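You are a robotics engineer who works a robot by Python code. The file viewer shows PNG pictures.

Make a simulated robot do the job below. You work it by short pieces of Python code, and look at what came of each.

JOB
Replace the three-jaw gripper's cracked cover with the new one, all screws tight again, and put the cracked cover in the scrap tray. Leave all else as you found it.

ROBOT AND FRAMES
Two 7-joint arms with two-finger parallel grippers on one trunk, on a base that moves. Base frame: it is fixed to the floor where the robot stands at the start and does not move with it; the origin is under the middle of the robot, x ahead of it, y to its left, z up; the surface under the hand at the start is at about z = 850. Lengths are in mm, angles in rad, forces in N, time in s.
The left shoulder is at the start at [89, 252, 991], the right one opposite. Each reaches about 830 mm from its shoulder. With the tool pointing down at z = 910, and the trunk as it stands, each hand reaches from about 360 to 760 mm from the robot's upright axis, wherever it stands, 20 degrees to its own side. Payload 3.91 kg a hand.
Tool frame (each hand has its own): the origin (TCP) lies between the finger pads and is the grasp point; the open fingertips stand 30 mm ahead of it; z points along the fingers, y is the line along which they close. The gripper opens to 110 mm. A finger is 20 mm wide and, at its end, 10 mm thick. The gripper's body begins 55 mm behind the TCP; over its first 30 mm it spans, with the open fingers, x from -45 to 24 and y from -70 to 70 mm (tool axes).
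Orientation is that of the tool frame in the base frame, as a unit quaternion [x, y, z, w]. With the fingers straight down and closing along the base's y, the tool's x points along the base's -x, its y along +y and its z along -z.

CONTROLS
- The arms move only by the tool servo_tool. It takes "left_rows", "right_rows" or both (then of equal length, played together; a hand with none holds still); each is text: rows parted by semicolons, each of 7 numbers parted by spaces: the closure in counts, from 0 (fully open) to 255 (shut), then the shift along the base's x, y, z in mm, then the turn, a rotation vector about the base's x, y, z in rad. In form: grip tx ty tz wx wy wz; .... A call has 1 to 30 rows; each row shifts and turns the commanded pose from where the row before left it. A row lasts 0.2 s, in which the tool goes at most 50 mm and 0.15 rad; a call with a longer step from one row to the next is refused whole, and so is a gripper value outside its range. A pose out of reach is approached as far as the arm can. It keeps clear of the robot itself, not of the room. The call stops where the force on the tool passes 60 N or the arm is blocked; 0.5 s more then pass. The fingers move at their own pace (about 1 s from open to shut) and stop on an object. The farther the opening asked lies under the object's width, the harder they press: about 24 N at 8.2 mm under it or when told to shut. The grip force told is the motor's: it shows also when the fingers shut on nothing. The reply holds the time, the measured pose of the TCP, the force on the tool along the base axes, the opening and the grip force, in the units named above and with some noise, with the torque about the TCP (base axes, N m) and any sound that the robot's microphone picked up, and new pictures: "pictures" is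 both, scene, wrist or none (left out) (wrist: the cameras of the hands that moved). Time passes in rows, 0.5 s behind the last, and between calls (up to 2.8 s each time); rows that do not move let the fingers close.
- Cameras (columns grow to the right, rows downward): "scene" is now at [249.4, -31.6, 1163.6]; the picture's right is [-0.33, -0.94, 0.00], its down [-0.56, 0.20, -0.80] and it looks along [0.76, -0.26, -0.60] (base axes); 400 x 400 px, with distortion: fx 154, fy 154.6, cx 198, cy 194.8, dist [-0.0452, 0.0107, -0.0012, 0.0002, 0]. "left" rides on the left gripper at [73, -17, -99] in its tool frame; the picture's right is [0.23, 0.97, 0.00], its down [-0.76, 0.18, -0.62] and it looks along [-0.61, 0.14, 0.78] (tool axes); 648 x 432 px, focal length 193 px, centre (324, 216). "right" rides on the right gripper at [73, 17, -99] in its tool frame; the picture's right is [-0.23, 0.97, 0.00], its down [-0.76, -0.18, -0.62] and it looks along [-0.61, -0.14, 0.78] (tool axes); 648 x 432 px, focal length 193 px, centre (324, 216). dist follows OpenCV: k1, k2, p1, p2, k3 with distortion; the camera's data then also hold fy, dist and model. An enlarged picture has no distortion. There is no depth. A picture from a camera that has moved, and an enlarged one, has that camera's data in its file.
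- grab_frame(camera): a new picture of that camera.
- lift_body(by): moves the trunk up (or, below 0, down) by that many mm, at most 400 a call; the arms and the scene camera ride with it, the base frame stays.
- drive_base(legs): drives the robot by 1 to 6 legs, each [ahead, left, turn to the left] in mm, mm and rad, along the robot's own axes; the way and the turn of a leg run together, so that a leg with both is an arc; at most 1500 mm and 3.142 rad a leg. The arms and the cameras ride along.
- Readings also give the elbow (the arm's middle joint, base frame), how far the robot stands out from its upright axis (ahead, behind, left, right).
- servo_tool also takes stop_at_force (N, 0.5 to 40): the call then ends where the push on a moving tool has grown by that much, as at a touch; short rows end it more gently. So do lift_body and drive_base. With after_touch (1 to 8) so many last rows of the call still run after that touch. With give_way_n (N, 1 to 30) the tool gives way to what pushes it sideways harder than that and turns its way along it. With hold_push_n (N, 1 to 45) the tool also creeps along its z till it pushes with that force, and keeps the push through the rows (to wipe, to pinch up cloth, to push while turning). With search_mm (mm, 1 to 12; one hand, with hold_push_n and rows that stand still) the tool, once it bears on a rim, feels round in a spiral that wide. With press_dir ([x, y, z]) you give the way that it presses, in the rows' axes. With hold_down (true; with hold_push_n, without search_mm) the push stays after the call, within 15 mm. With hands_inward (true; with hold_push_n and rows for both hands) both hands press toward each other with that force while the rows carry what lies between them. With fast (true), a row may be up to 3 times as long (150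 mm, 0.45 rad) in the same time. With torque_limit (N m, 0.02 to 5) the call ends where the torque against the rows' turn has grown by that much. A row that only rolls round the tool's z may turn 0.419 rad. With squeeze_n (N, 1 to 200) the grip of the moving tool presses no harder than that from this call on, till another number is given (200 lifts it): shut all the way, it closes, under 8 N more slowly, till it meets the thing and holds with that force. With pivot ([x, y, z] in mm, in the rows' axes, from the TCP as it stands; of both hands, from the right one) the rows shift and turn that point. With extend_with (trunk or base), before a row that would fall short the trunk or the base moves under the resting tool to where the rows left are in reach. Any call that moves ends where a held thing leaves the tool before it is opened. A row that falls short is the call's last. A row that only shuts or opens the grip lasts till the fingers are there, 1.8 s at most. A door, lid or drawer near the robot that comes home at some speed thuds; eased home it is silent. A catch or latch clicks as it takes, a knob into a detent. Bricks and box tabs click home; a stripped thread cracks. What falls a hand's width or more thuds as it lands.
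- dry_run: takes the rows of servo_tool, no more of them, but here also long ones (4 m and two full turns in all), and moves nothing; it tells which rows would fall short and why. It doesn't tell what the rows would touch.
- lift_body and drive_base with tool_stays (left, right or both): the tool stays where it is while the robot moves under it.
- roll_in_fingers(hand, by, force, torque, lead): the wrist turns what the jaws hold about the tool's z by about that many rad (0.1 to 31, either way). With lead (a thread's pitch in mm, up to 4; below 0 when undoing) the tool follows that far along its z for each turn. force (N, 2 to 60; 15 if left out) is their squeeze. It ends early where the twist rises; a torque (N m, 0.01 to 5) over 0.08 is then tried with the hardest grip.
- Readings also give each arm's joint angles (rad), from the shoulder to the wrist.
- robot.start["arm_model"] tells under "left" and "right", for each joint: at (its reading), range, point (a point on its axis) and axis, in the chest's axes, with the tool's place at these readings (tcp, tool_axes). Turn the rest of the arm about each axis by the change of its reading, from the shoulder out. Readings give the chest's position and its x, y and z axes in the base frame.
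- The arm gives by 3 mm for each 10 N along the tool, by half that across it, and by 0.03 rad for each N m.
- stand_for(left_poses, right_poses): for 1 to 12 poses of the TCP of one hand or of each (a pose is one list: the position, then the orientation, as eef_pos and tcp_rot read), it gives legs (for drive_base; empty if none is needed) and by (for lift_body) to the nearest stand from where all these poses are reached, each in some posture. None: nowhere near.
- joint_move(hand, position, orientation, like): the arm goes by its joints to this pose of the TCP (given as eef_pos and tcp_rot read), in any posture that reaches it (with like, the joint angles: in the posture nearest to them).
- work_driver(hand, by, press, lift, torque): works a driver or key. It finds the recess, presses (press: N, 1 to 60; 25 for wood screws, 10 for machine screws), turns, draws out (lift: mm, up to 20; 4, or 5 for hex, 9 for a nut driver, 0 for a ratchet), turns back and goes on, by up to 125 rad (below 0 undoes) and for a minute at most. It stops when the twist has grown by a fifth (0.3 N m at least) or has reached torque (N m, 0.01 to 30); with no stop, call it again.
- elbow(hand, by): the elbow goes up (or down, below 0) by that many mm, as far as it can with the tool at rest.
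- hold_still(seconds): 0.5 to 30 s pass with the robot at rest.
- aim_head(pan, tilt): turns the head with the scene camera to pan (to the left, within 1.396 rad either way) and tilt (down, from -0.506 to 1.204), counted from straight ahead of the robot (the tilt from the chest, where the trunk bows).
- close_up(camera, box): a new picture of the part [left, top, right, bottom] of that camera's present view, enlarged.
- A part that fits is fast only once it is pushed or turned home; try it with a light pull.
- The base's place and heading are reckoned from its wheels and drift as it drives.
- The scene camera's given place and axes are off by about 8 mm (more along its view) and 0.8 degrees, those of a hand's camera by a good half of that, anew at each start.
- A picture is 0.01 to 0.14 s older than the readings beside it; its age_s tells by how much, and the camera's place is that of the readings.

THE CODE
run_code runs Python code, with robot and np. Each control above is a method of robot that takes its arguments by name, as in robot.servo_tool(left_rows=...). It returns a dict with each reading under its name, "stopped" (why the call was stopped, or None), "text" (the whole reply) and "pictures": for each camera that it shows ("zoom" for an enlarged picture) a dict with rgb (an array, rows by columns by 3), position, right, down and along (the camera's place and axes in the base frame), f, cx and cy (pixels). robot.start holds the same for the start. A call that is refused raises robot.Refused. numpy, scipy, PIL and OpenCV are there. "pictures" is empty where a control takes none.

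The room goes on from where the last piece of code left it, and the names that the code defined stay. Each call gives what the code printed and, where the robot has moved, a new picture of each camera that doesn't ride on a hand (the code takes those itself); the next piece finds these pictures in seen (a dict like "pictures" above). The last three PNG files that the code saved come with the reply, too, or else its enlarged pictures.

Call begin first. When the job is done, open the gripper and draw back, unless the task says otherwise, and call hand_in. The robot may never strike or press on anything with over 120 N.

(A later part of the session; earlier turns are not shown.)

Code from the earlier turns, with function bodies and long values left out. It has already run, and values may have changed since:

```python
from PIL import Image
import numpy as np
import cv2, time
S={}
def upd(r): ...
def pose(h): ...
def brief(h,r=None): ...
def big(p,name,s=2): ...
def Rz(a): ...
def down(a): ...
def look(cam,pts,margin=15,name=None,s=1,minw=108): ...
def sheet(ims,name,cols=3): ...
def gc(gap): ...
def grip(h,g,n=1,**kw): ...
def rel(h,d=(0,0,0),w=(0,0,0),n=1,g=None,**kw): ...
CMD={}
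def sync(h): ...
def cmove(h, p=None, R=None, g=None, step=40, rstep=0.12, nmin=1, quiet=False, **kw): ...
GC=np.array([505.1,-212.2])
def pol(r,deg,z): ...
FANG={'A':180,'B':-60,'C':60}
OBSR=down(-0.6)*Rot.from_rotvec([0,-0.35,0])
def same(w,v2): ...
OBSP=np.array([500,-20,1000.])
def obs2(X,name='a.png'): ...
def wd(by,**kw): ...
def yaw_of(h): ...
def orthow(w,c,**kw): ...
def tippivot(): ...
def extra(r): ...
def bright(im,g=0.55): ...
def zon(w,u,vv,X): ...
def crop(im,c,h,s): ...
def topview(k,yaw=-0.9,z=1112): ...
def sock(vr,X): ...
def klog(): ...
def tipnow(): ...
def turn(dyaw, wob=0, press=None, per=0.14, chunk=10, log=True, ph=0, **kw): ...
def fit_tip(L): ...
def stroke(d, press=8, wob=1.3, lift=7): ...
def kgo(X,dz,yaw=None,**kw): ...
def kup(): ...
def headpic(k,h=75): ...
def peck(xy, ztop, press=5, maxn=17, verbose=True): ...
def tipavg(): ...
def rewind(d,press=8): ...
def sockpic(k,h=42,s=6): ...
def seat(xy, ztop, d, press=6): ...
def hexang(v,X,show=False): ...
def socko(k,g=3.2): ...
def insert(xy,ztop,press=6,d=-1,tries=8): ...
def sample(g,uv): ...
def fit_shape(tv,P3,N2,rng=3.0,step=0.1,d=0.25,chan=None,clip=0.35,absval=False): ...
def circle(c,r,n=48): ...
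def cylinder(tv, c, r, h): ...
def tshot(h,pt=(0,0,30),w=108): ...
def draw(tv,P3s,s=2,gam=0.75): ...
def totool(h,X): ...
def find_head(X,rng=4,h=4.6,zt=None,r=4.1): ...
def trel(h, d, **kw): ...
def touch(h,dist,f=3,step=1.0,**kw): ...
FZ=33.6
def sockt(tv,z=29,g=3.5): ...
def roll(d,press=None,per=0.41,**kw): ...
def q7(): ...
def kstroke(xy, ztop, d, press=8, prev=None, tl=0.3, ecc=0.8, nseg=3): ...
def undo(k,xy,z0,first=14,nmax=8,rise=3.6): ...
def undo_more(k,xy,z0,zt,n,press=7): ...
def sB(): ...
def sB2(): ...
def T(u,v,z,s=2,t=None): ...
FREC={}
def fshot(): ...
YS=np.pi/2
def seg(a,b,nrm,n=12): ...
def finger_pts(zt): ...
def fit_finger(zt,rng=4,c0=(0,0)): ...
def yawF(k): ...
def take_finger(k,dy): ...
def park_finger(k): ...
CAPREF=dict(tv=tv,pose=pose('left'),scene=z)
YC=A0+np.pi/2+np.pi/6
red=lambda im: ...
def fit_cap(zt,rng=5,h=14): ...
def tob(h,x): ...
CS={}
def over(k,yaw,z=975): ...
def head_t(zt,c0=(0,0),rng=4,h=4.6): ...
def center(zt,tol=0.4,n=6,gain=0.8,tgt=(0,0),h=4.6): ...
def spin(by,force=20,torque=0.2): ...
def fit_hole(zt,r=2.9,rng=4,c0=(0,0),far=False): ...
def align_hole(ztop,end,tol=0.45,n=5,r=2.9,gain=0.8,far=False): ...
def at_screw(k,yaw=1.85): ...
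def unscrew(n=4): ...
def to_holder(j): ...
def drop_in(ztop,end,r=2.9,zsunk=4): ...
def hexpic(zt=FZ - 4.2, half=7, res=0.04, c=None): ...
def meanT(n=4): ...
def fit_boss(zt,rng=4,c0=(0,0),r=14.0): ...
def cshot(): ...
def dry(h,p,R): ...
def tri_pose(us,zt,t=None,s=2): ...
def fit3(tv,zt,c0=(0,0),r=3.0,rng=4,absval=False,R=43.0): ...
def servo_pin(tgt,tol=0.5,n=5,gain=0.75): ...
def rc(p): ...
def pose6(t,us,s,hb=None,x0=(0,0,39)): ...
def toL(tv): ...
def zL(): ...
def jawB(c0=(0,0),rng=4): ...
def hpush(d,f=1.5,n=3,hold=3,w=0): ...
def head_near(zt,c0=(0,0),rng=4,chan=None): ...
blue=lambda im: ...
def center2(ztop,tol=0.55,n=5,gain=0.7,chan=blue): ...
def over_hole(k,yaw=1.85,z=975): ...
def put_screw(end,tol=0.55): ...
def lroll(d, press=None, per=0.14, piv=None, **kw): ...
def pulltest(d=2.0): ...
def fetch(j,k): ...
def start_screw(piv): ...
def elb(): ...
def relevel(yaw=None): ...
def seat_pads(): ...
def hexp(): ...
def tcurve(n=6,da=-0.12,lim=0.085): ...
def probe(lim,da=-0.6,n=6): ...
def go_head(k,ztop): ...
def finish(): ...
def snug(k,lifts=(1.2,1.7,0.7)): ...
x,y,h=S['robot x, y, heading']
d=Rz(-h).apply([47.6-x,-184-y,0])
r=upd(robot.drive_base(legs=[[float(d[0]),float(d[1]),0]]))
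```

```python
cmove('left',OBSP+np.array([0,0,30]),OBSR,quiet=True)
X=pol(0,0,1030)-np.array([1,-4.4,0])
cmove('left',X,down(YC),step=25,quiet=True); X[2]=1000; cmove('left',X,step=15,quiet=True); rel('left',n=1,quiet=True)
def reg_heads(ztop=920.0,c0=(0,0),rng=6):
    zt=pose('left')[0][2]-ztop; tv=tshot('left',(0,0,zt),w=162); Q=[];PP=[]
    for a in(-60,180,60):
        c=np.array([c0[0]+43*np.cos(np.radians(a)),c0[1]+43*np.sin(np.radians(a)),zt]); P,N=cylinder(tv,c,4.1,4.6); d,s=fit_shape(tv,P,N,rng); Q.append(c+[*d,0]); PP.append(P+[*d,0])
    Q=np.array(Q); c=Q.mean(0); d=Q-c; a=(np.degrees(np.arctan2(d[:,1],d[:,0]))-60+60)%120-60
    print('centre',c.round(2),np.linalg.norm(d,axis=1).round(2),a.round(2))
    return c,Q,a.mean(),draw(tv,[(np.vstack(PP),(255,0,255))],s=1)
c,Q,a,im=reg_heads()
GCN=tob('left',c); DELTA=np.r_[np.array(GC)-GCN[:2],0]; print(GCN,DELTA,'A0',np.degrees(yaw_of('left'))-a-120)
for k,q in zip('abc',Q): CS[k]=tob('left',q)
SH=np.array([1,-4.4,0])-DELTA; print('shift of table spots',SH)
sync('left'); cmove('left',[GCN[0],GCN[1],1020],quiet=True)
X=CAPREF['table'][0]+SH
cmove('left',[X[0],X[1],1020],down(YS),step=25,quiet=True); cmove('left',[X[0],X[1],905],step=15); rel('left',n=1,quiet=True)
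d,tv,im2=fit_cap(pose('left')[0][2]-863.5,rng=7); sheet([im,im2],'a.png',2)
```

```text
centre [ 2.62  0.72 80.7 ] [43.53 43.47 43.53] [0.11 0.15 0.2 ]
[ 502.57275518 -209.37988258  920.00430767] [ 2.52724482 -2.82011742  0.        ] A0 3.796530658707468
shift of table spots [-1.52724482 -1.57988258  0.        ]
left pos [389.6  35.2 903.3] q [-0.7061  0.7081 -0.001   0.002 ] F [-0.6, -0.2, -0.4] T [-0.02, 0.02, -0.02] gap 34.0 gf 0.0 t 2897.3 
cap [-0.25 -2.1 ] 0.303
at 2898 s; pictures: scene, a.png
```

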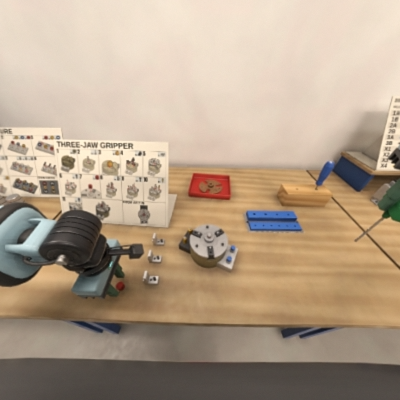

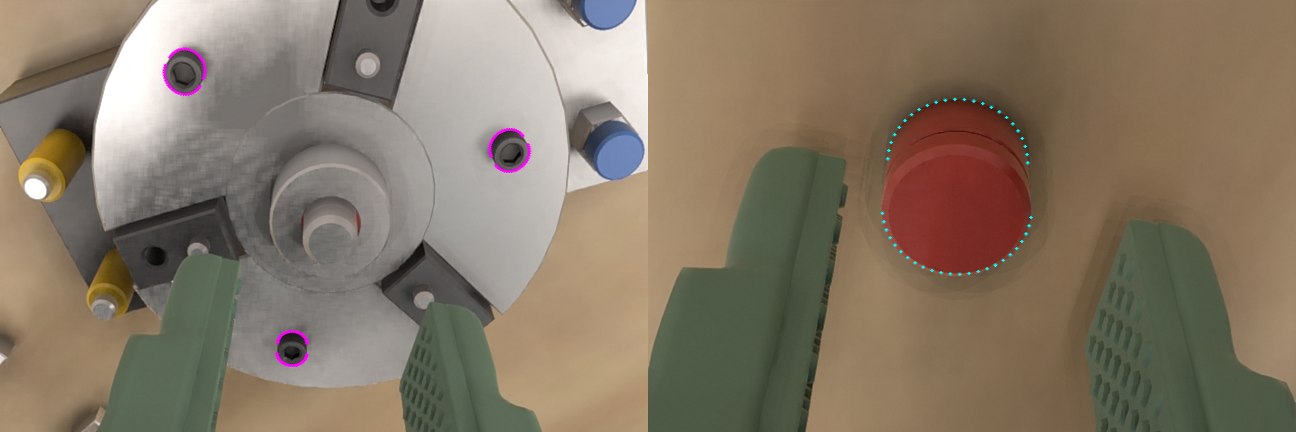

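```python
trel('left',[d[0]*0.8,d[1]*0.8,0],quiet=True)
touch('left',pose('left')[0][2]-884.5,f=2.5,step=1.5); rel('left',n=1,quiet=True)
for i in range(4):
    d,tv,im=fit_cap(pose('left')[0][2]-863.5)
    if np.linalg.norm(d)<0.7: break
    trel('left',[d[0]*0.7,d[1]*0.7,0],quiet=True); rel('left',n=1,quiet=True)
grip('left',255,2,squeeze_n=24)
rel('left',[0,0,30],n=5,stop_at_force=6)
tv=tshot('left',(0,0,25)); sheet([im,bright(CAPREF['up'][1]['rgb'],0.75),bright(tv['rgb'],0.75)],'a.png',3)
```

```text
left pos [394.4  36.3 884.7] q [-0.7061  0.7081  0.      0.003 ] F [0.4, -0.2, 0.6] T [0.0, 0.04, 0.0] gap 34.0 gf 0.1 t 2901.1 
cap [0.65 0.6 ] 0.304
cap [ 0.8 -0.5] 0.303
cap [ 0.15 -0.55] 0.3
left pos [394.3  35.5 885.3] q [-0.7061  0.7081  0.      0.003 ] F [-0.4, 0.5, 0.8] T [0.0, 0.04, 0.04] gap 19.0 gf 23.7 t 2903.7 
left pos [392.7  34.9 915.5] q [-0.7061  0.7081 -0.001   0.002 ] F [-0.6, -1.3, -0.7] T [-0.03, -0.02, 0.01] gap 19.0 gf 24.0 t 2905.3
at 2905 s; pictures: scene, a.png
```

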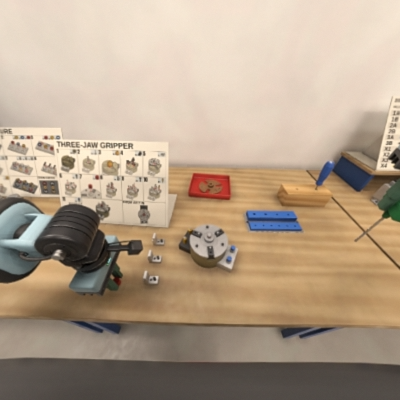

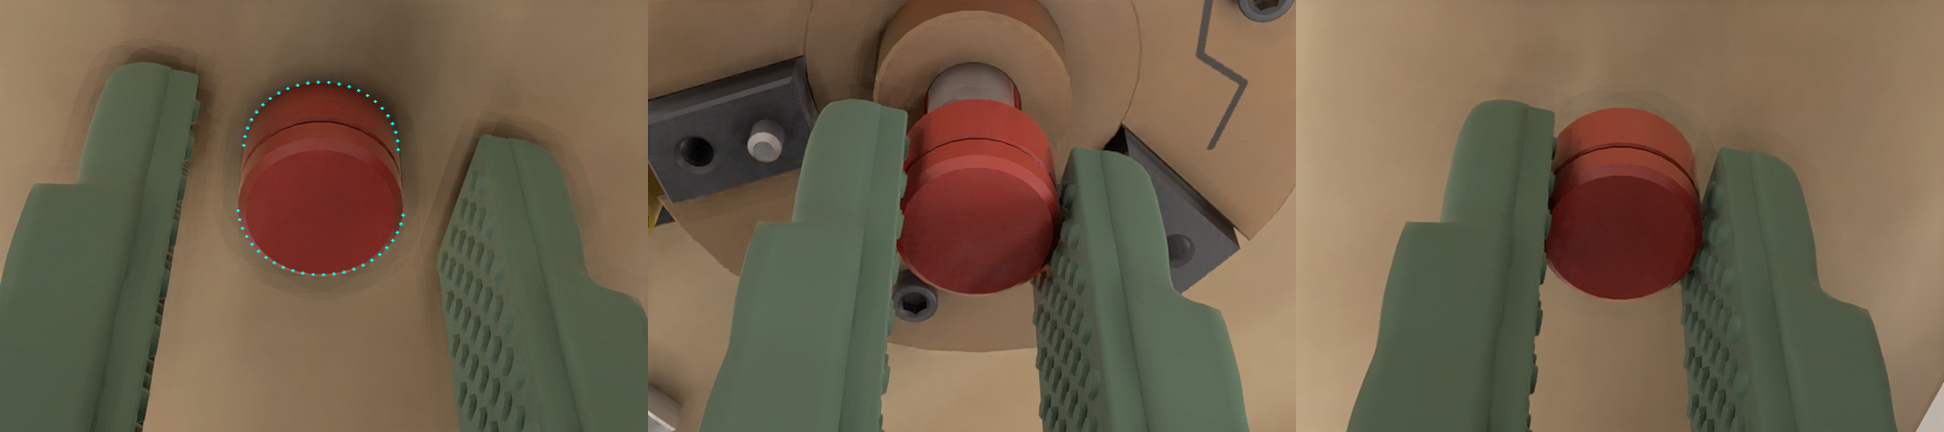

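```python
def cap_inhand(tv,zt):
    P,N=cylinder(tv,np.array([0,0,zt+0.8]),10,13.2); m=np.abs(N[:,1])<0.8; P,N=P[m],N[m]
    d,s=fit_shape(tv,P,N,3,chan=red); print('cap in hand',d.round(2),s); return d,P+[*d,0]
d0,_=cap_inhand(CAPREF['up'][1],21.8); dc,Pc=cap_inhand(tv,21.8); 
sync('left'); P=CMD['left'][0].copy(); P[2]=1020; cmove('left',P,quiet=True)
cmove('left',[GCN[0],GCN[1],1020],down(YC),step=25,quiet=True); cmove('left',[GCN[0],GCN[1],992],step=10); rel('left',n=1,quiet=True)
def fit_boss2(rng=4):
    zc=pose('left')[0][2]; tv=tshot('left',(0,0,35),w=108)
    P,N=circle([0,0,zc-928],13.6,64); m=N[:,0]>0.2; d,s=fit_shape(tv,P[m],N[m],rng,absval=True)
    P2,N2=circle([0,0,zc-928.5],6.2,32); m2=N2[:,0]>0.2
    print('boss',d.round(2),s,zc); return d,draw(tv,[(P[m]+[*d,0],(255,0,255)),(P2[m2]+[*d,0],(0,255,0)),(Pc,(0,255,255))],s=2)
d,im=fit_boss2(); Image.fromarray(im).save('a.png')
```

```text
cap in hand [0.35 0.35] 0.269
cap in hand [-0.7   0.25] 0.321
left pos [ 502.2 -209.   991.8] q [ 0.8817 -0.4718 -0.001   0.001 ] F [0.8, -0.4, -0.6] T [0.0, 0.02, 0.0] gap 19.0 gf 23.8 t 2910.0 
boss [ 0.05 -1.5 ] 0.198 991.8
at 2910 s; pictures: scene, a.png
```

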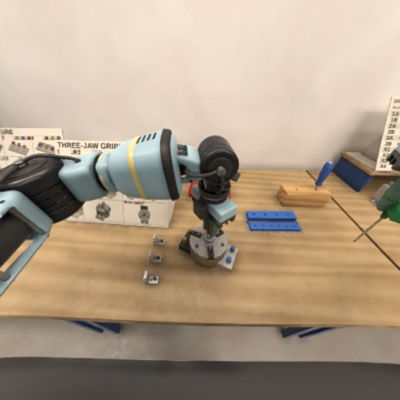

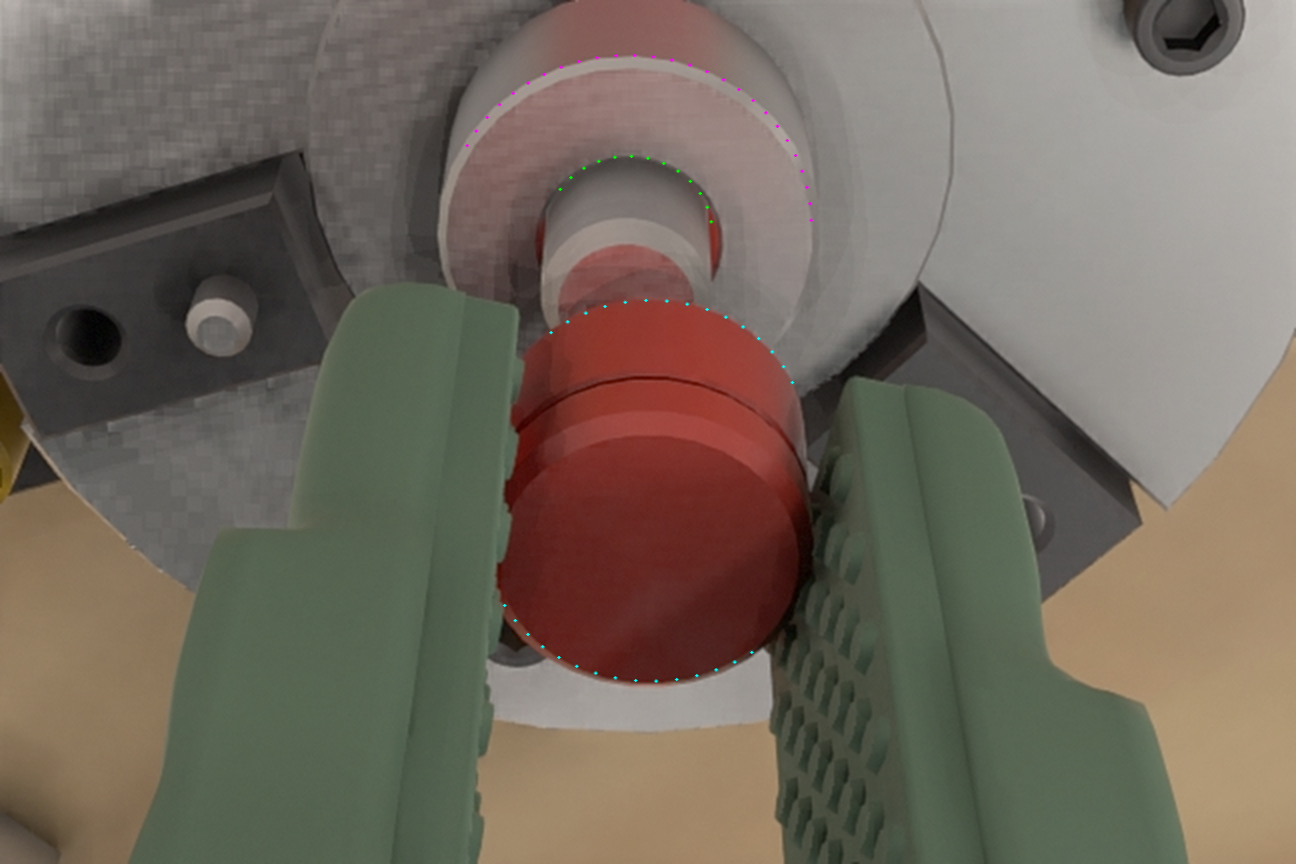

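```python
trel('left',[0.6,-1.6,10],n=4,quiet=True); rel('left',n=1,quiet=True)
for i in range(5):
    d,im=fit_boss2(); e=d+[0,-0.2]-dc
    if np.linalg.norm(e)<0.55: break
    trel('left',[e[0]*0.7,e[1]*0.7,0],quiet=True); rel('left',n=1,quiet=True)
ims=[cv2.resize(im,None,fx=0.5,fy=0.5,interpolation=cv2.INTER_AREA)]
for i in range(2):
    r=rel('left',n=7,hold_push_n=3); print(extra(r)); ims.append(bright(tshot('left',(0,0,25))['rgb'],0.75))
sheet(ims,'a.png',3)
```

```text
boss [-0.35 -0.3 ] 0.173 980.3
boss [-0.35 -0.2 ] 0.169 980.5
boss [-1.25  0.9 ] 0.166 981.2
boss [-1.2   0.75] 0.166 981.1
boss [0.35 1.4 ] 0.172 980.3
left pos [ 504.5 -209.5  971.9] q [ 0.8817 -0.4718 -0.001   0.001 ] F [0.7, -0.8, 0.1] T [-0.03, -0.01, 0.0] gap 19.0 gf 23.6 t 2916.9 
{}
left pos [ 503.1 -208.9  967.1] q [ 0.8817 -0.4718 -0.001   0.001 ] F [0.1, 0.1, 4.1] T [0.0, 0.01, 0.02] gap 19.0 gf 23.5 t 2918.5 
{}
at 2919 s; pictures: scene, a.png
```

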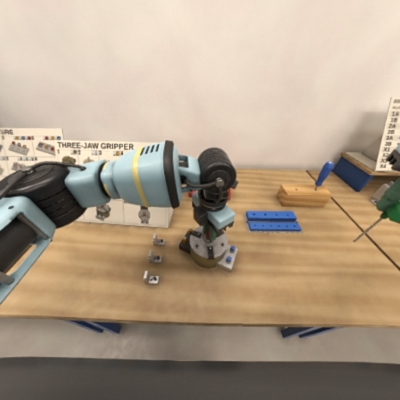

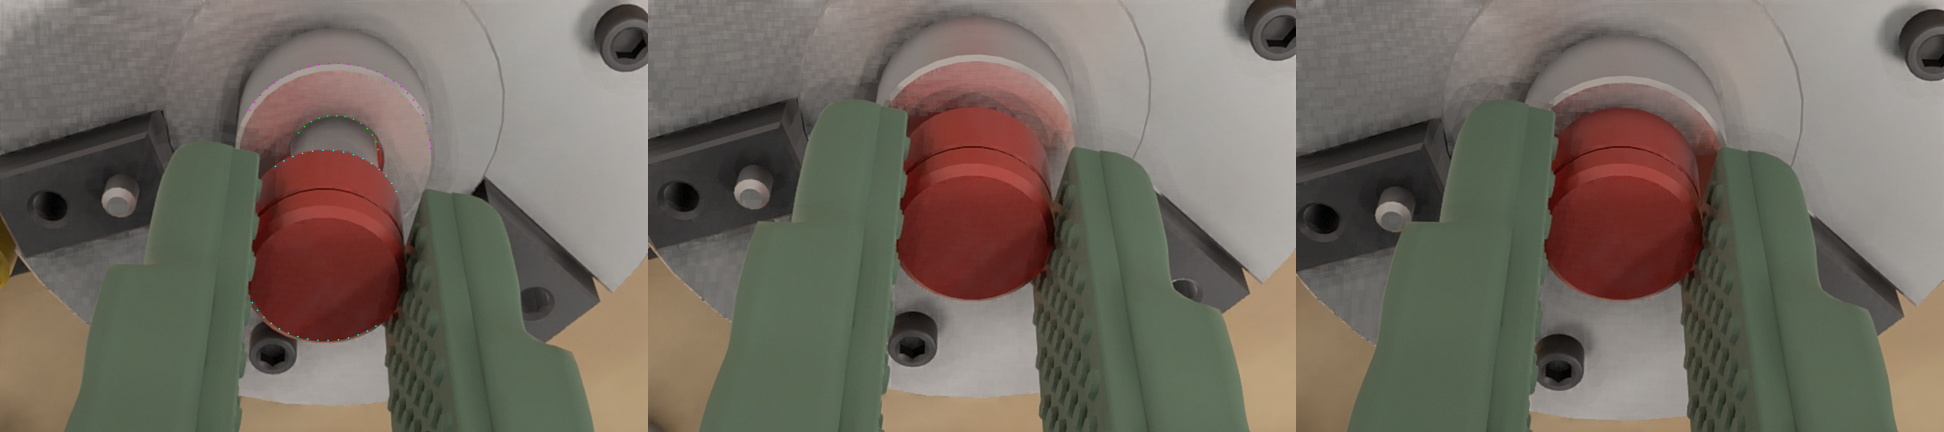

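```python
ims=[]
for f in (8,14):
    r=rel('left',n=7,hold_push_n=f); print(extra(r)); ims.append(bright(tshot('left',(0,0,25))['rgb'],0.75))
sheet([bright(CAPREF['grip'][1]['rgb'],0.75)]+ims,'a.png',3)
```

```text
left pos [ 503.  -208.9  966.9] q [ 0.8817 -0.4718  0.      0.002 ] F [0.0, -0.6, 9.4] T [-0.04, 0.02, -0.02] gap 19.0 gf 23.6 t 2920.3 
{}
left pos [ 502.9 -209.   966.8] q [ 0.8817 -0.4718  0.002   0.002 ] F [0.0, 0.1, 14.7] T [-0.01, -0.03, -0.03] gap 19.0 gf 23.5 t 2921.8 
{'heard': 'snap'}
at 2922 s; pictures: scene, a.png
```

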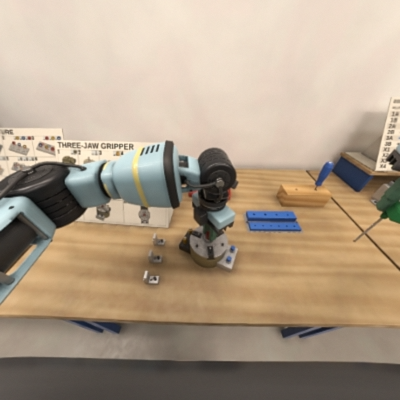

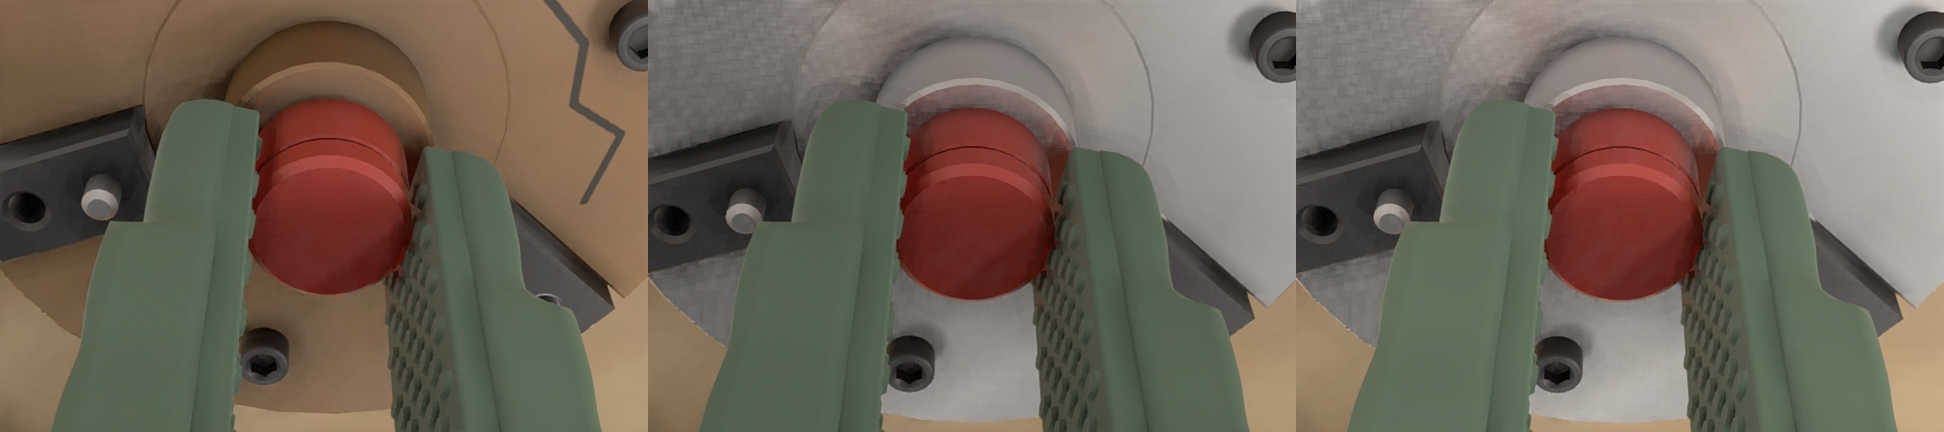

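```python
rel('left',[0,0,3.3],n=4,quiet=True)
for i in range(8):
    r=rel('left',n=3,quiet=True); F=r['left_mean force'][2]; print(F,pose('left')[0][2],extra(r))
    if F<-1.3: break
    rel('left',[0,0,0.45 if F<2 else 0.8],quiet=True)
rel('left',[0,0,-1.2],n=2,quiet=True)
r=grip('left',gc(34),3); print(extra(r))
rel('left',[0,0,30],n=5,quiet=True)
sync('left'); cmove('left',[GCN[0],GCN[1],1030],quiet=True); cmove('left',OBSP+np.array([0,0,30]),OBSR,step=25,quiet=True); cmove('left',OBSP,OBSR)
v=look('left',np.array([pol(0,0,915),pol(0,0,950)])-DELTA,10); sheet([CAPREF['side']['rgb'],v['rgb']],'a.png',2)
```

```text
8.32 967.1 {}
6.15 967.2 {}
5.05 967.3 {}
4.83 967.3 {}
2.45 967.5 {}
0.28 967.5 {}
-0.2 967.5 {}
-0.39 967.5 {}
left pos [ 504.4 -209.1  966. ] q [ 0.8817 -0.4718  0.      0.002 ] F [-0.4, -1.0, 0.6] T [-0.02, 0.01, -0.02] gap 34.1 gf 0.1 t 2932.7 
{}
left pos [500.6 -19.7 998.9] q [ 0.2902  0.9406 -0.053   0.1681] F [-0.1, -0.9, -0.4] T [0.04, 0.01, 0.02] gap 34.1 gf 0.2 t 2940.6
at 2941 s; pictures: scene, a.png
```

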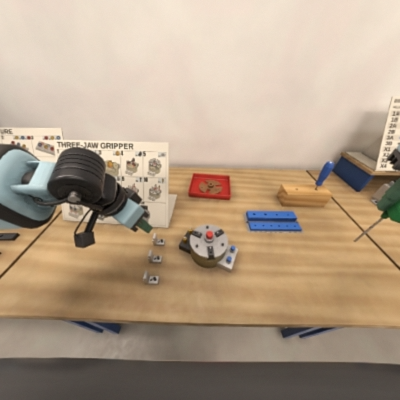

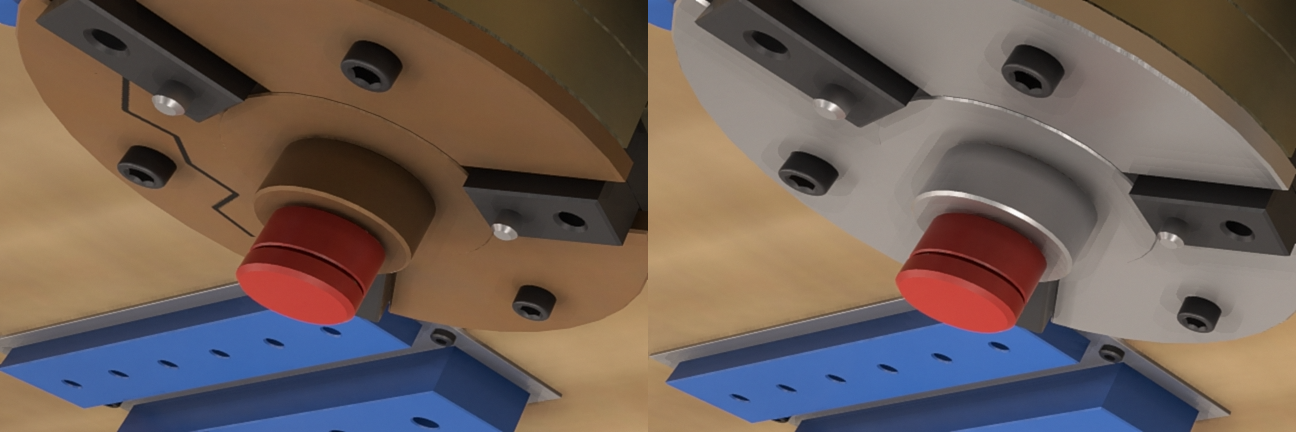

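```python
cmove('left',OBSP+np.array([0,0,30]),OBSR,quiet=True)
cmove('left',[GCN[0]+1,GCN[1],1030],down(YC),step=25,quiet=True); cmove('left',[GCN[0]+1,GCN[1],980],step=15,quiet=True)
touch('left',13.5,f=2.5,step=1.5,quiet=True); rel('left',n=1,quiet=True)
for i in range(5):
    d,tv,im=fit_cap(pose('left')[0][2]-944.6)
    if abs(d[1])<0.5 and abs(d[0])<1.2: break
    trel('left',[d[0]*0.7,d[1]*0.7,0],quiet=True); rel('left',n=1,quiet=True)
r=grip('left',255,2,squeeze_n=24); print(extra(r))
for i in range(10):
    r=rel('left',n=3,quiet=True); F=r['left_mean force']; print(F,pose('left')[0][2],extra(r))
    if F[2]<-1.9 or 'heard' in r: break
    r=rel('left',[0,0,0.35],quiet=True); 
    if 'heard' in r: print(r['heard']); break
```

```text
cap [-0.25 -0.6 ] 0.262
cap [-0.25 -0.5 ] 0.268
left pos [ 502.8 -209.   964.1] q [ 0.8817 -0.4718 -0.004  -0.003 ] F [1.2, 0.6, 0.1] T [0.0, -0.06, 0.0] gap 19.3 gf 23.9 t 2951.5 
{}
[1.23, 0.31, 0.26] 964.1 {}
[1.23, 0.39, 0.49] 964.1 {}
[0.82, 0.47, 0.53] 964.1 {}
[0.46, -1.05, -0.01] 964.0 {}
[-0.01, 0.12, -0.56] 966.3 {}
[-0.12, 0.35, -0.99] 966.2 {}
[-0.11, 0.24, -0.84] 967.2 {}
[0.53, -1.4, -0.42] 966.9 {}
[0.06, -0.47, -2.87] 967.1 {}
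at 2961 s; pictures: scene, 2968_zoom.png, 2971_zoom.png
```

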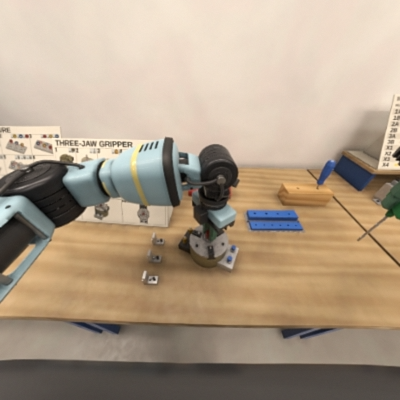

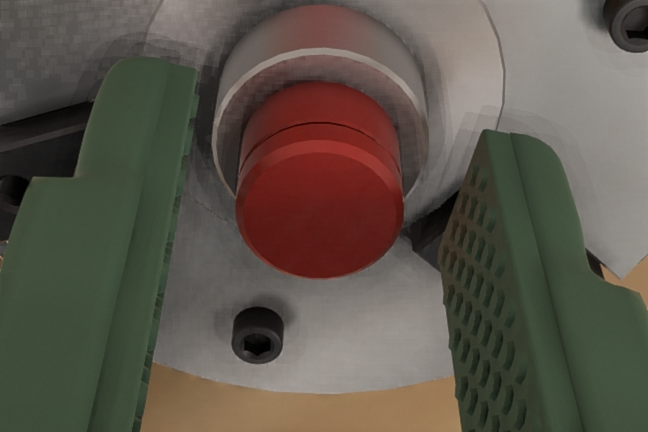

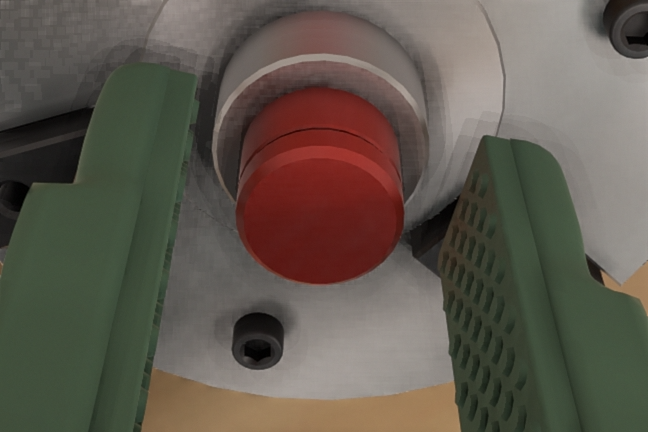

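```python
r=rel('left',[0,0,-1.5],n=3,quiet=True); print(extra(r))
r=rel('left',n=6,hold_push_n=3); print(extra(r))
r=grip('left',gc(34),3); print(extra(r))
rel('left',[0,0,15],n=3,quiet=True)
sync('left'); cmove('left',[GCN[0],GCN[1],1000],down(YC),quiet=True); rel('left',n=1,quiet=True)
tv=tshot('left',(8,0,85),w=162); big(tv,'a.png',2)
c,Q,a,im=reg_heads()
```

```text
{}
left pos [ 504.9 -209.8  964.3] q [ 0.8815 -0.4722 -0.005  -0.002 ] F [0.3, -0.2, 1.7] T [0.03, 0.04, 0.02] gap 19.3 gf 24.3 t 2963.4 
{}
left pos [ 504.4 -209.4  961.3] q [ 0.8817 -0.4718 -0.004  -0.002 ] F [-0.6, 0.0, 0.3] T [-0.01, 0.0, 0.01] gap 34.1 gf 0.0 t 2965.0 
{}
centre [ 1.28  0.25 80.3 ] [43.41 43.43 43.41] [ 0.02  0.   -0.02]
at 2967 s; pictures: scene, a.png
```

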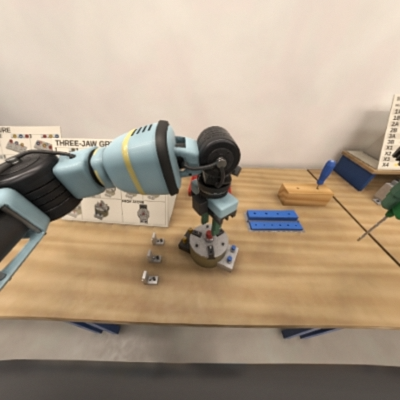

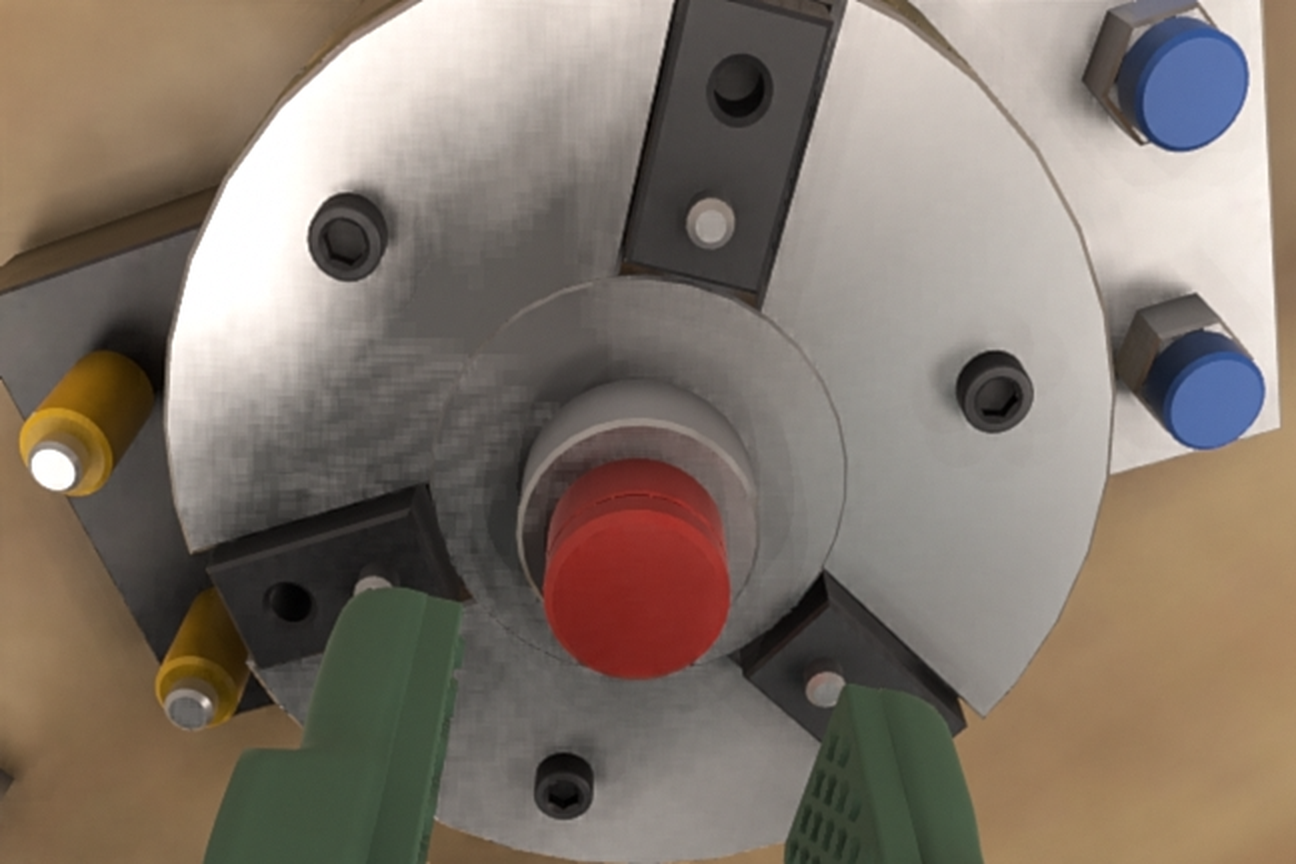

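```python
GCN=tob('left',c); DELTA=np.r_[np.array(GC)-GCN[:2],0]; print(GCN,DELTA)
def get_finger(k):
    sync('left'); P=CMD['left'][0].copy(); P[2]=1030; cmove('left',P,quiet=True,g=gc(34))
    X=FREC[k]['table'][0]+SH
    cmove('left',[X[0],X[1],1030],down(YS),step=25,quiet=True); cmove('left',[X[0],X[1],935],step=15,quiet=True); rel('left',n=1,quiet=True)
    d,tv,im0=fit_finger(pose('left')[0][2]-857.5,rng=6)
    trel('left',[d[0]*0.8,d[1]*0.8,0],quiet=True)
    r=touch('left',pose('left')[0][2]-886.0,f=2.5,step=2.0); rel('left',n=1,quiet=True)
    for i in range(4):
        d,tv,im=fit_finger(pose('left')[0][2]-857.5)
        if abs(d[1])<0.6 and abs(d[0])<1.0: break
        trel('left',[d[0]*0.7,d[1]*0.7,0],quiet=True); rel('left',n=1,quiet=True)
    ims=[cv2.resize(i,None,fx=0.5,fy=0.5,interpolation=cv2.INTER_AREA) for i in(im0,im)]
    if np.abs(d).max()<2 and not r['stopped']:
        grip('left',255,2,squeeze_n=24)
        rel('left',[0,0,30],n=10,stop_at_force=6)
        ims+= [bright(FREC[k]['up26'][1]['rgb'],0.75),bright(fshot()['rgb'],0.75)]
    sheet(ims,'a.png',2)
get_finger('A')
```

```text
[ 504.44546795 -208.18219298  920.00218685] [ 0.65453205 -4.01780702  0.        ]
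finger offset [-1.8 -6.1] 0.143
left pos [408.  -41.6 883.4] q [ 0.7071 -0.7071 -0.001   0.001 ] F [0.3, 0.5, 0.1] T [-0.01, -0.02, -0.03] gap 34.1 gf 0.0 t 2978.0 
finger offset [-2.2 -2.4] 0.179
finger offset [ 0.45 -0.2 ] 0.185
left pos [409.9 -41.4 882.6] q [ 0.7071 -0.7071  0.      0.    ] F [0.6, 0.3, 0.6] T [0.03, -0.02, 0.0] gap 19.6 gf 24.4 t 2980.0 
left pos [412.2 -41.8 913.1] q [ 0.7071 -0.7071  0.      0.    ] F [-0.2, 0.8, -0.3] T [0.0, -0.02, 0.06] gap 19.6 gf 24.3 t 2982.5
at 2983 s; pictures: scene, a.png
```

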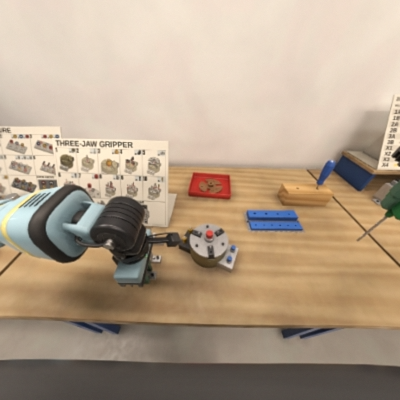

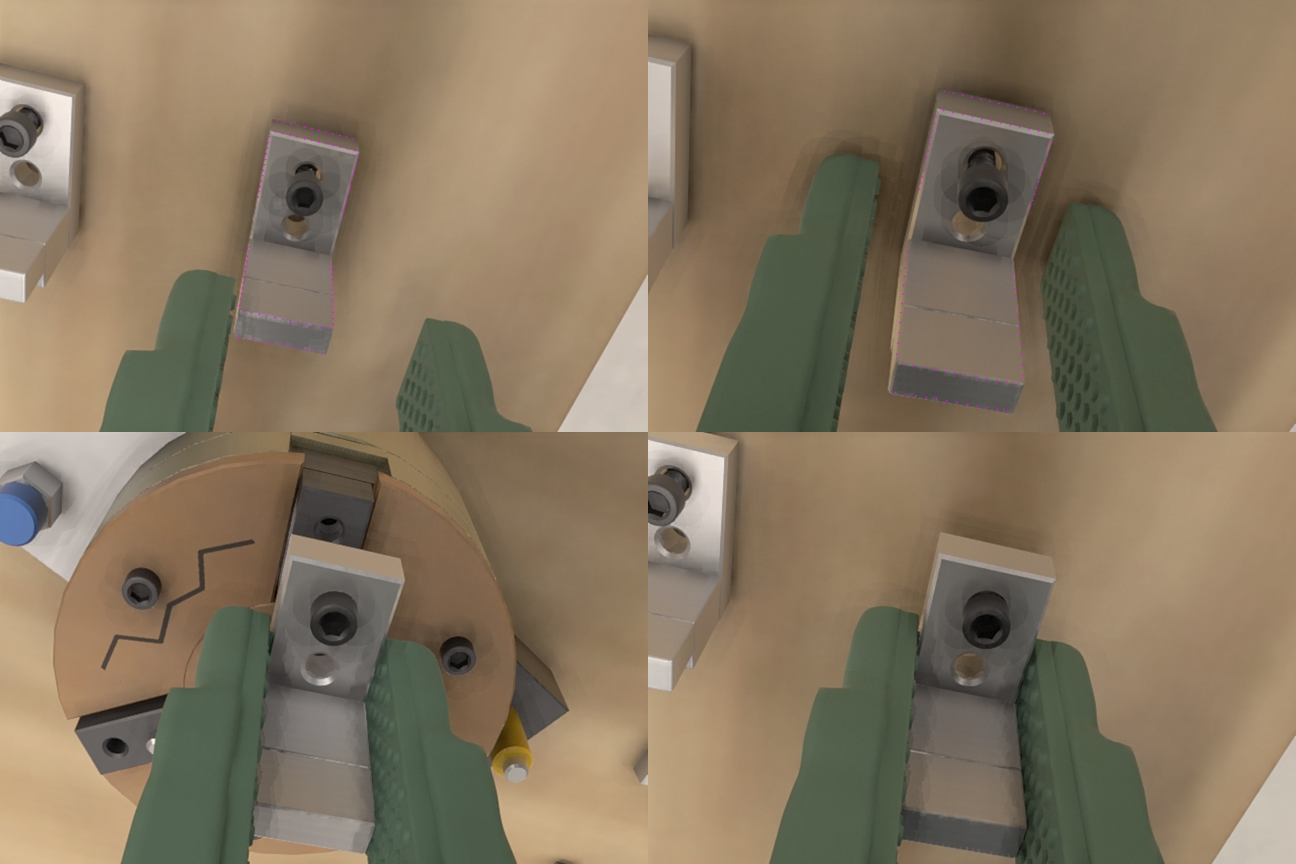

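```python
def finger_inhand(tv):
    best=None
    for zt in np.arange(24,30.1,0.5):
        L=[seg([23.3,-9,zt+8.5],[23.3,9,zt+8.5],[1,0]),seg([23.3,-9,zt+0.3],[23.3,9,zt+0.3],[1,0]),seg([22,10,zt],[12,10,zt],[0,1]),seg([22,-10,zt+0.3],[12,-10,zt+0.3],[0,-1]),
           seg([-2.7,-9,zt-34],[-2.7,9,zt-34],[1,0]),seg([-8.8,-9,zt-34],[-8.8,9,zt-34],[-1,0])]
        P=np.vstack([l[0] for l in L]); N=np.vstack([l[1] for l in L])
        d,s=fit_shape(tv,P,N,2.5,absval=True)
        if best is None or s>best[0]: best=(s,zt,d,P+[*d,0])
    print('in hand',best[0],best[1],best[2].round(2)); return best
for k in 'ABC': b=finger_inhand(FREC[k]['up26'][1])
FH=finger_inhand(fshot())
def over_jaw(k,z=990):
    sync('left'); P=CMD['left'][0].copy(); P[2]=1030; cmove('left',P,quiet=True,step=20)
    X=pol(30,FANG[k],1030)-DELTA
    cmove('left',X,down(yawF(k)),step=25,quiet=True); X[2]=z; cmove('left',X,step=10); rel('left',n=1,quiet=True)
over_jaw('A')
tv=tshot('left',(30,0,55),w=162); big(tv,'a.png',2)
```

```text
in hand 0.175 26.0 [ 0.  -0.6]
in hand 0.218 26.0 [ 0.95 -0.35]
in hand 0.23 27.5 [-0.15 -0.55]
in hand 0.202 24.0 [ 1.2  -0.55]
left pos [ 472.8 -208.5  989.1] q [-0.032   0.9995 -0.001  -0.002 ] F [-0.1, -0.6, 0.1] T [0.02, -0.01, 0.0] gap 19.6 gf 23.9 t 2988.4
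at 2989 s; pictures: scene, a.png
```

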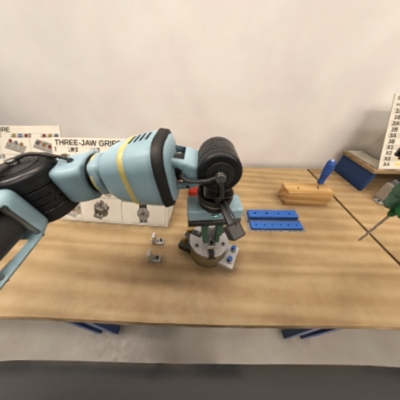

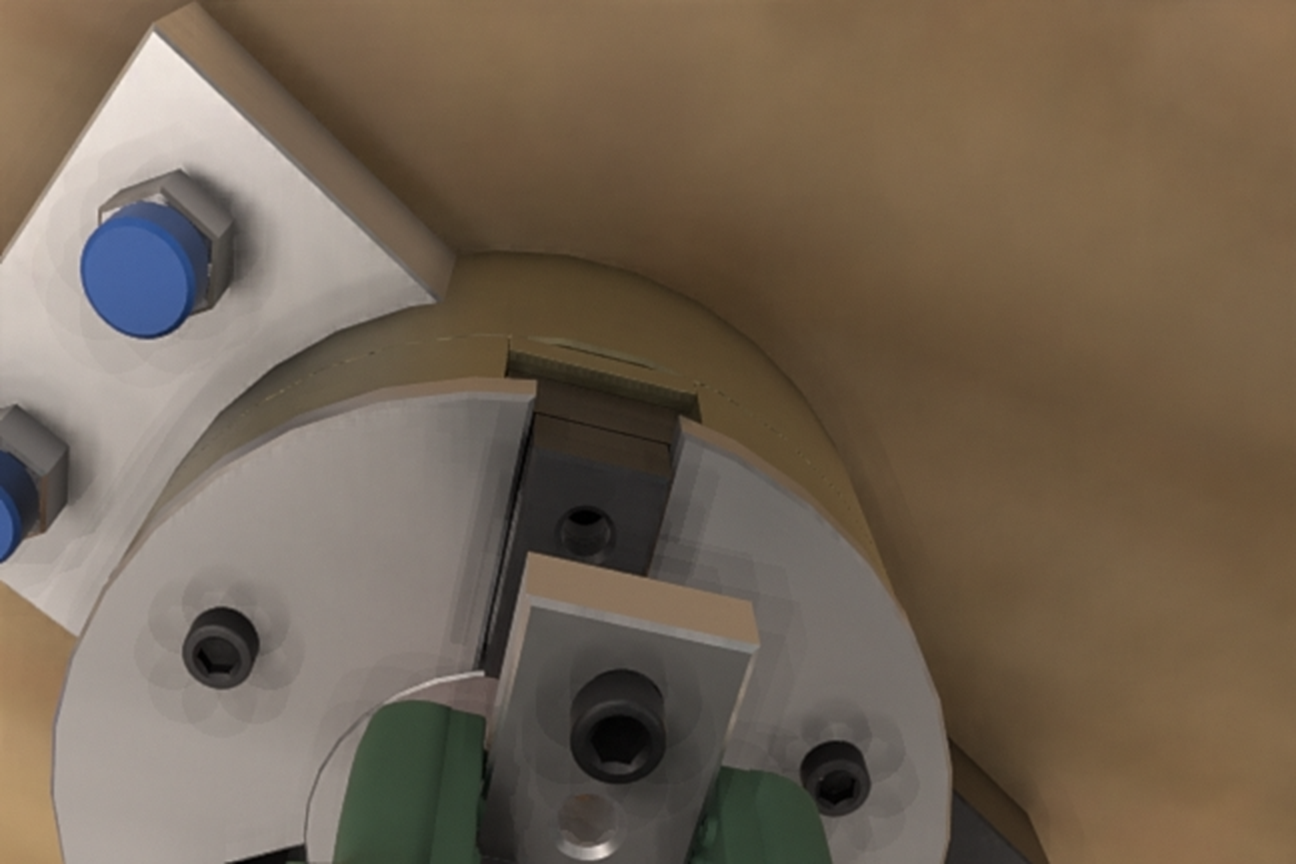

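```python
zc=pose('left')[0][2]
def body_c(tv,zc,c0=(-30,0),rng=4,ztop=920.5):
    Q=[];PP=[];ss=[]
    for a in(-60,60):
        m=np.array([43*np.cos(np.radians(a)),43*np.sin(np.radians(a))]); c=np.array([*(m+c0),zc-ztop]); P,N=cylinder(tv,c,4.1,4.6); d,s=fit_shape(tv,P,N,rng); Q.append(d+c0); PP.append(P+[*d,0]); ss.append(s)
    return np.array(Q),ss,np.vstack(PP)
Q,ss,P=body_c(tv,zc); print('now',Q.round(2).tolist(),ss)
print('jaw hole',T(585,533,zc-921.5),'pin hole',[T(587,828,z) for z in(25,26,27)])
for k in 'ABC':
    for nm in('up6','up12','up26'):
        (p,Rm),t=FREC[k][nm]; Q,ss,P=body_c(t,p[2],ztop=919.8); print(k,nm,Q.round(2).tolist(),ss)
```

```text
now [[-31.95, -2.8], [-32.2, -1.85]] [0.331, 0.287]
jaw hole [13.82 -2.26 68.3 ] pin hole [array([ 3.3 ,  0.12, 25.  ]), array([ 2.7 ,  0.27, 26.  ]), array([ 2.1 ,  0.42, 27.  ])]
A up6 [[-32.2, -1.0], [-32.55, 1.1]] [0.271, 0.257]
A up12 [[-32.0, -0.6], [-32.35, 1.35]] [0.27, 0.243]
A up26 [[-31.5, -1.3], [-31.85, 0.5]] [0.269, 0.251]
B up6 [[-31.1, 0.2], [-31.1, 1.9]] [0.256, 0.278]
B up12 [[-30.5, 0.3], [-30.45, 2.1]] [0.257, 0.274]
B up26 [[-31.15, 0.1], [-31.1, 1.6]] [0.262, 0.276]
C up6 [[-31.65, -0.7], [-32.15, 2.05]] [0.256, 0.261]
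C up12 [[-31.95, -0.8], [-32.4, 1.4]] [0.243, 0.265]
C up26 [[-29.65, -0.1], [-30.1, 1.05]] [0.251, 0.268]
at 2989 s; pictures: none, as the robot has not moved
```

```python
def body3(tv,zc,c0=(-31,0),rng=4):
    zt=zc-922; Q,ss,P=body_c(tv,zc,c0=c0,rng=rng,ztop=922)
    M=np.array([[21.5,-37.24],[21.5,37.24]]); X=np.c_[Q+M,[zt,zt]]; o=tv['position']
    k=74.48/np.linalg.norm(X[1]-X[0]); X=o+(X-o)*k
    c=(X[:,:2]-M).mean(0); yaw=np.degrees(np.arctan2(-(X[1,0]-X[0,0]),X[1,1]-X[0,1]))
    return c,X[0,2],yaw,ss,P
for k in 'ABC':
    for nm in('up6','up12','up26'):
        (p,Rm),t=FREC[k][nm]; c,z,yw,ss,P=body3(t,p[2]); print(k,nm,c.round(2),round(p[2]-z,1),round(yw,2))
c,z,yw,ss,P=body3(tv,zc); print('now',c.round(2),round(zc-z,1),round(yw,2)); J=T(585,533,z-1.5)[:2]-c; print('jaw hole rel. body',J.round(2))
def see_body():
    t=fshot(); c,z,yw,ss,P=body3(t,pose('left')[0][2]); print('  body',c.round(2),'ztool %.1f'%z,'yaw %.2f'%yw,ss,'z',pose('left')[0][2]); return c,z,draw(t,[(P,(255,0,255))],s=1)
def servo_body(tgt,tol=0.5,n=5,gain=0.7):
    for i in range(n):
        c,z,im=see_body(); e=c-tgt
        if np.linalg.norm(e)<tol or i==n-1: break
        trel('left',[e[0]*gain,e[1]*gain,0],quiet=True); rel('left',n=1,quiet=True)
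    return im
TG=np.array([2.9,0.2])-(J-[12.2,0]); print('target',TG)
e=c-TG; trel('left',[e[0]*0.8,e[1]*0.8,0],quiet=True)
touch('left',pose('left')[0][2]-967,f=2.5,step=2); rel('left',n=1,quiet=True)
im=servo_body(TG); Image.fromarray(im).save('a.png')
```

```text
A up6 [-29.98  -0.42] 923.7 0.3
A up12 [-29.92  -0.08] 923.6 0.34
A up26 [-29.69  -0.81] 923.5 0.27
B up6 [-29.2    0.61] 922.8 -0.0
B up12 [-28.51   0.75] 923.1 -0.04
B up26 [-29.5    0.45] 922.8 -0.08
C up6 [-28.88  -0.02] 924.8 0.38
C up12 [-29.72  -0.23] 924.0 0.3
C up26 [-28.48   0.15] 922.4 0.31
now [-31.01  -2.53] 922.5 0.23
jaw hole rel. body [45.79  0.02]
target [-30.69389931   0.18226299]
left pos [ 473.7 -209.1  967.9] q [-0.032   0.9995 -0.001  -0.002 ] F [0.3, -0.4, -1.0] T [-0.03, 0.0, -0.01] gap 19.6 gf 24.3 t 2991.9 
  body [-30.4   -0.81] ztool 45.2 yaw 0.23 [0.332, 0.323] z 967.9
  body [-30.89  -0.79] ztool 45.1 yaw 0.23 [0.331, 0.325] z 967.9
  body [-30.94   0.28] ztool 45.0 yaw 0.23 [0.331, 0.324] z 967.2
at 2994 s; pictures: scene, a.png
```

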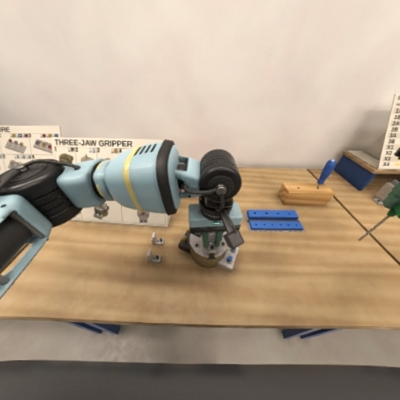

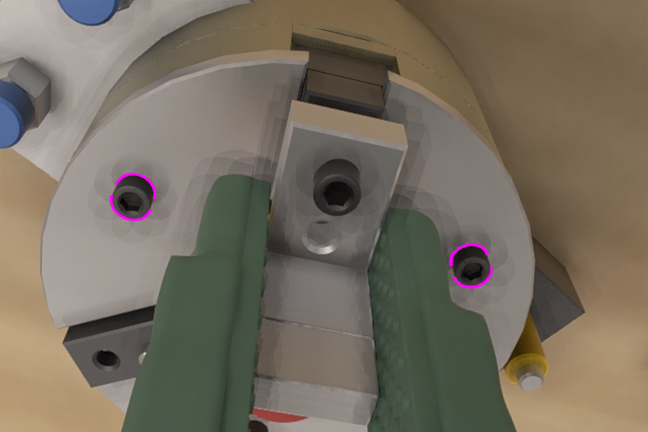

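```python
trel('left',[-0.7,0.2,0],quiet=True)
ims=[]
for i in range(2):
    r=rel('left',n=7,hold_push_n=3); c,z,im=see_body(); ims.append(im)
sheet(ims,'a.png',2)
```

```text
left pos [ 474.  -211.9  959.8] q [-0.033   0.9995 -0.001  -0.001 ] F [1.0, 0.8, 0.7] T [0.0, -0.01, 0.0] gap 19.6 gf 24.2 t 2996.1 
  body [-29.8    0.55] ztool 38.2 yaw 0.27 [0.329, 0.323] z 959.8
left pos [ 474.6 -212.7  959.5] q [-0.034   0.9994 -0.002   0.    ] F [2.8, 0.3, 1.4] T [0.02, -0.1, 0.03] gap 19.6 gf 23.8 t 2997.8 
  body [-29.22   0.36] ztool 37.1 yaw 0.31 [0.332, 0.327] z 959.5
at 2998 s; pictures: scene, a.png
```

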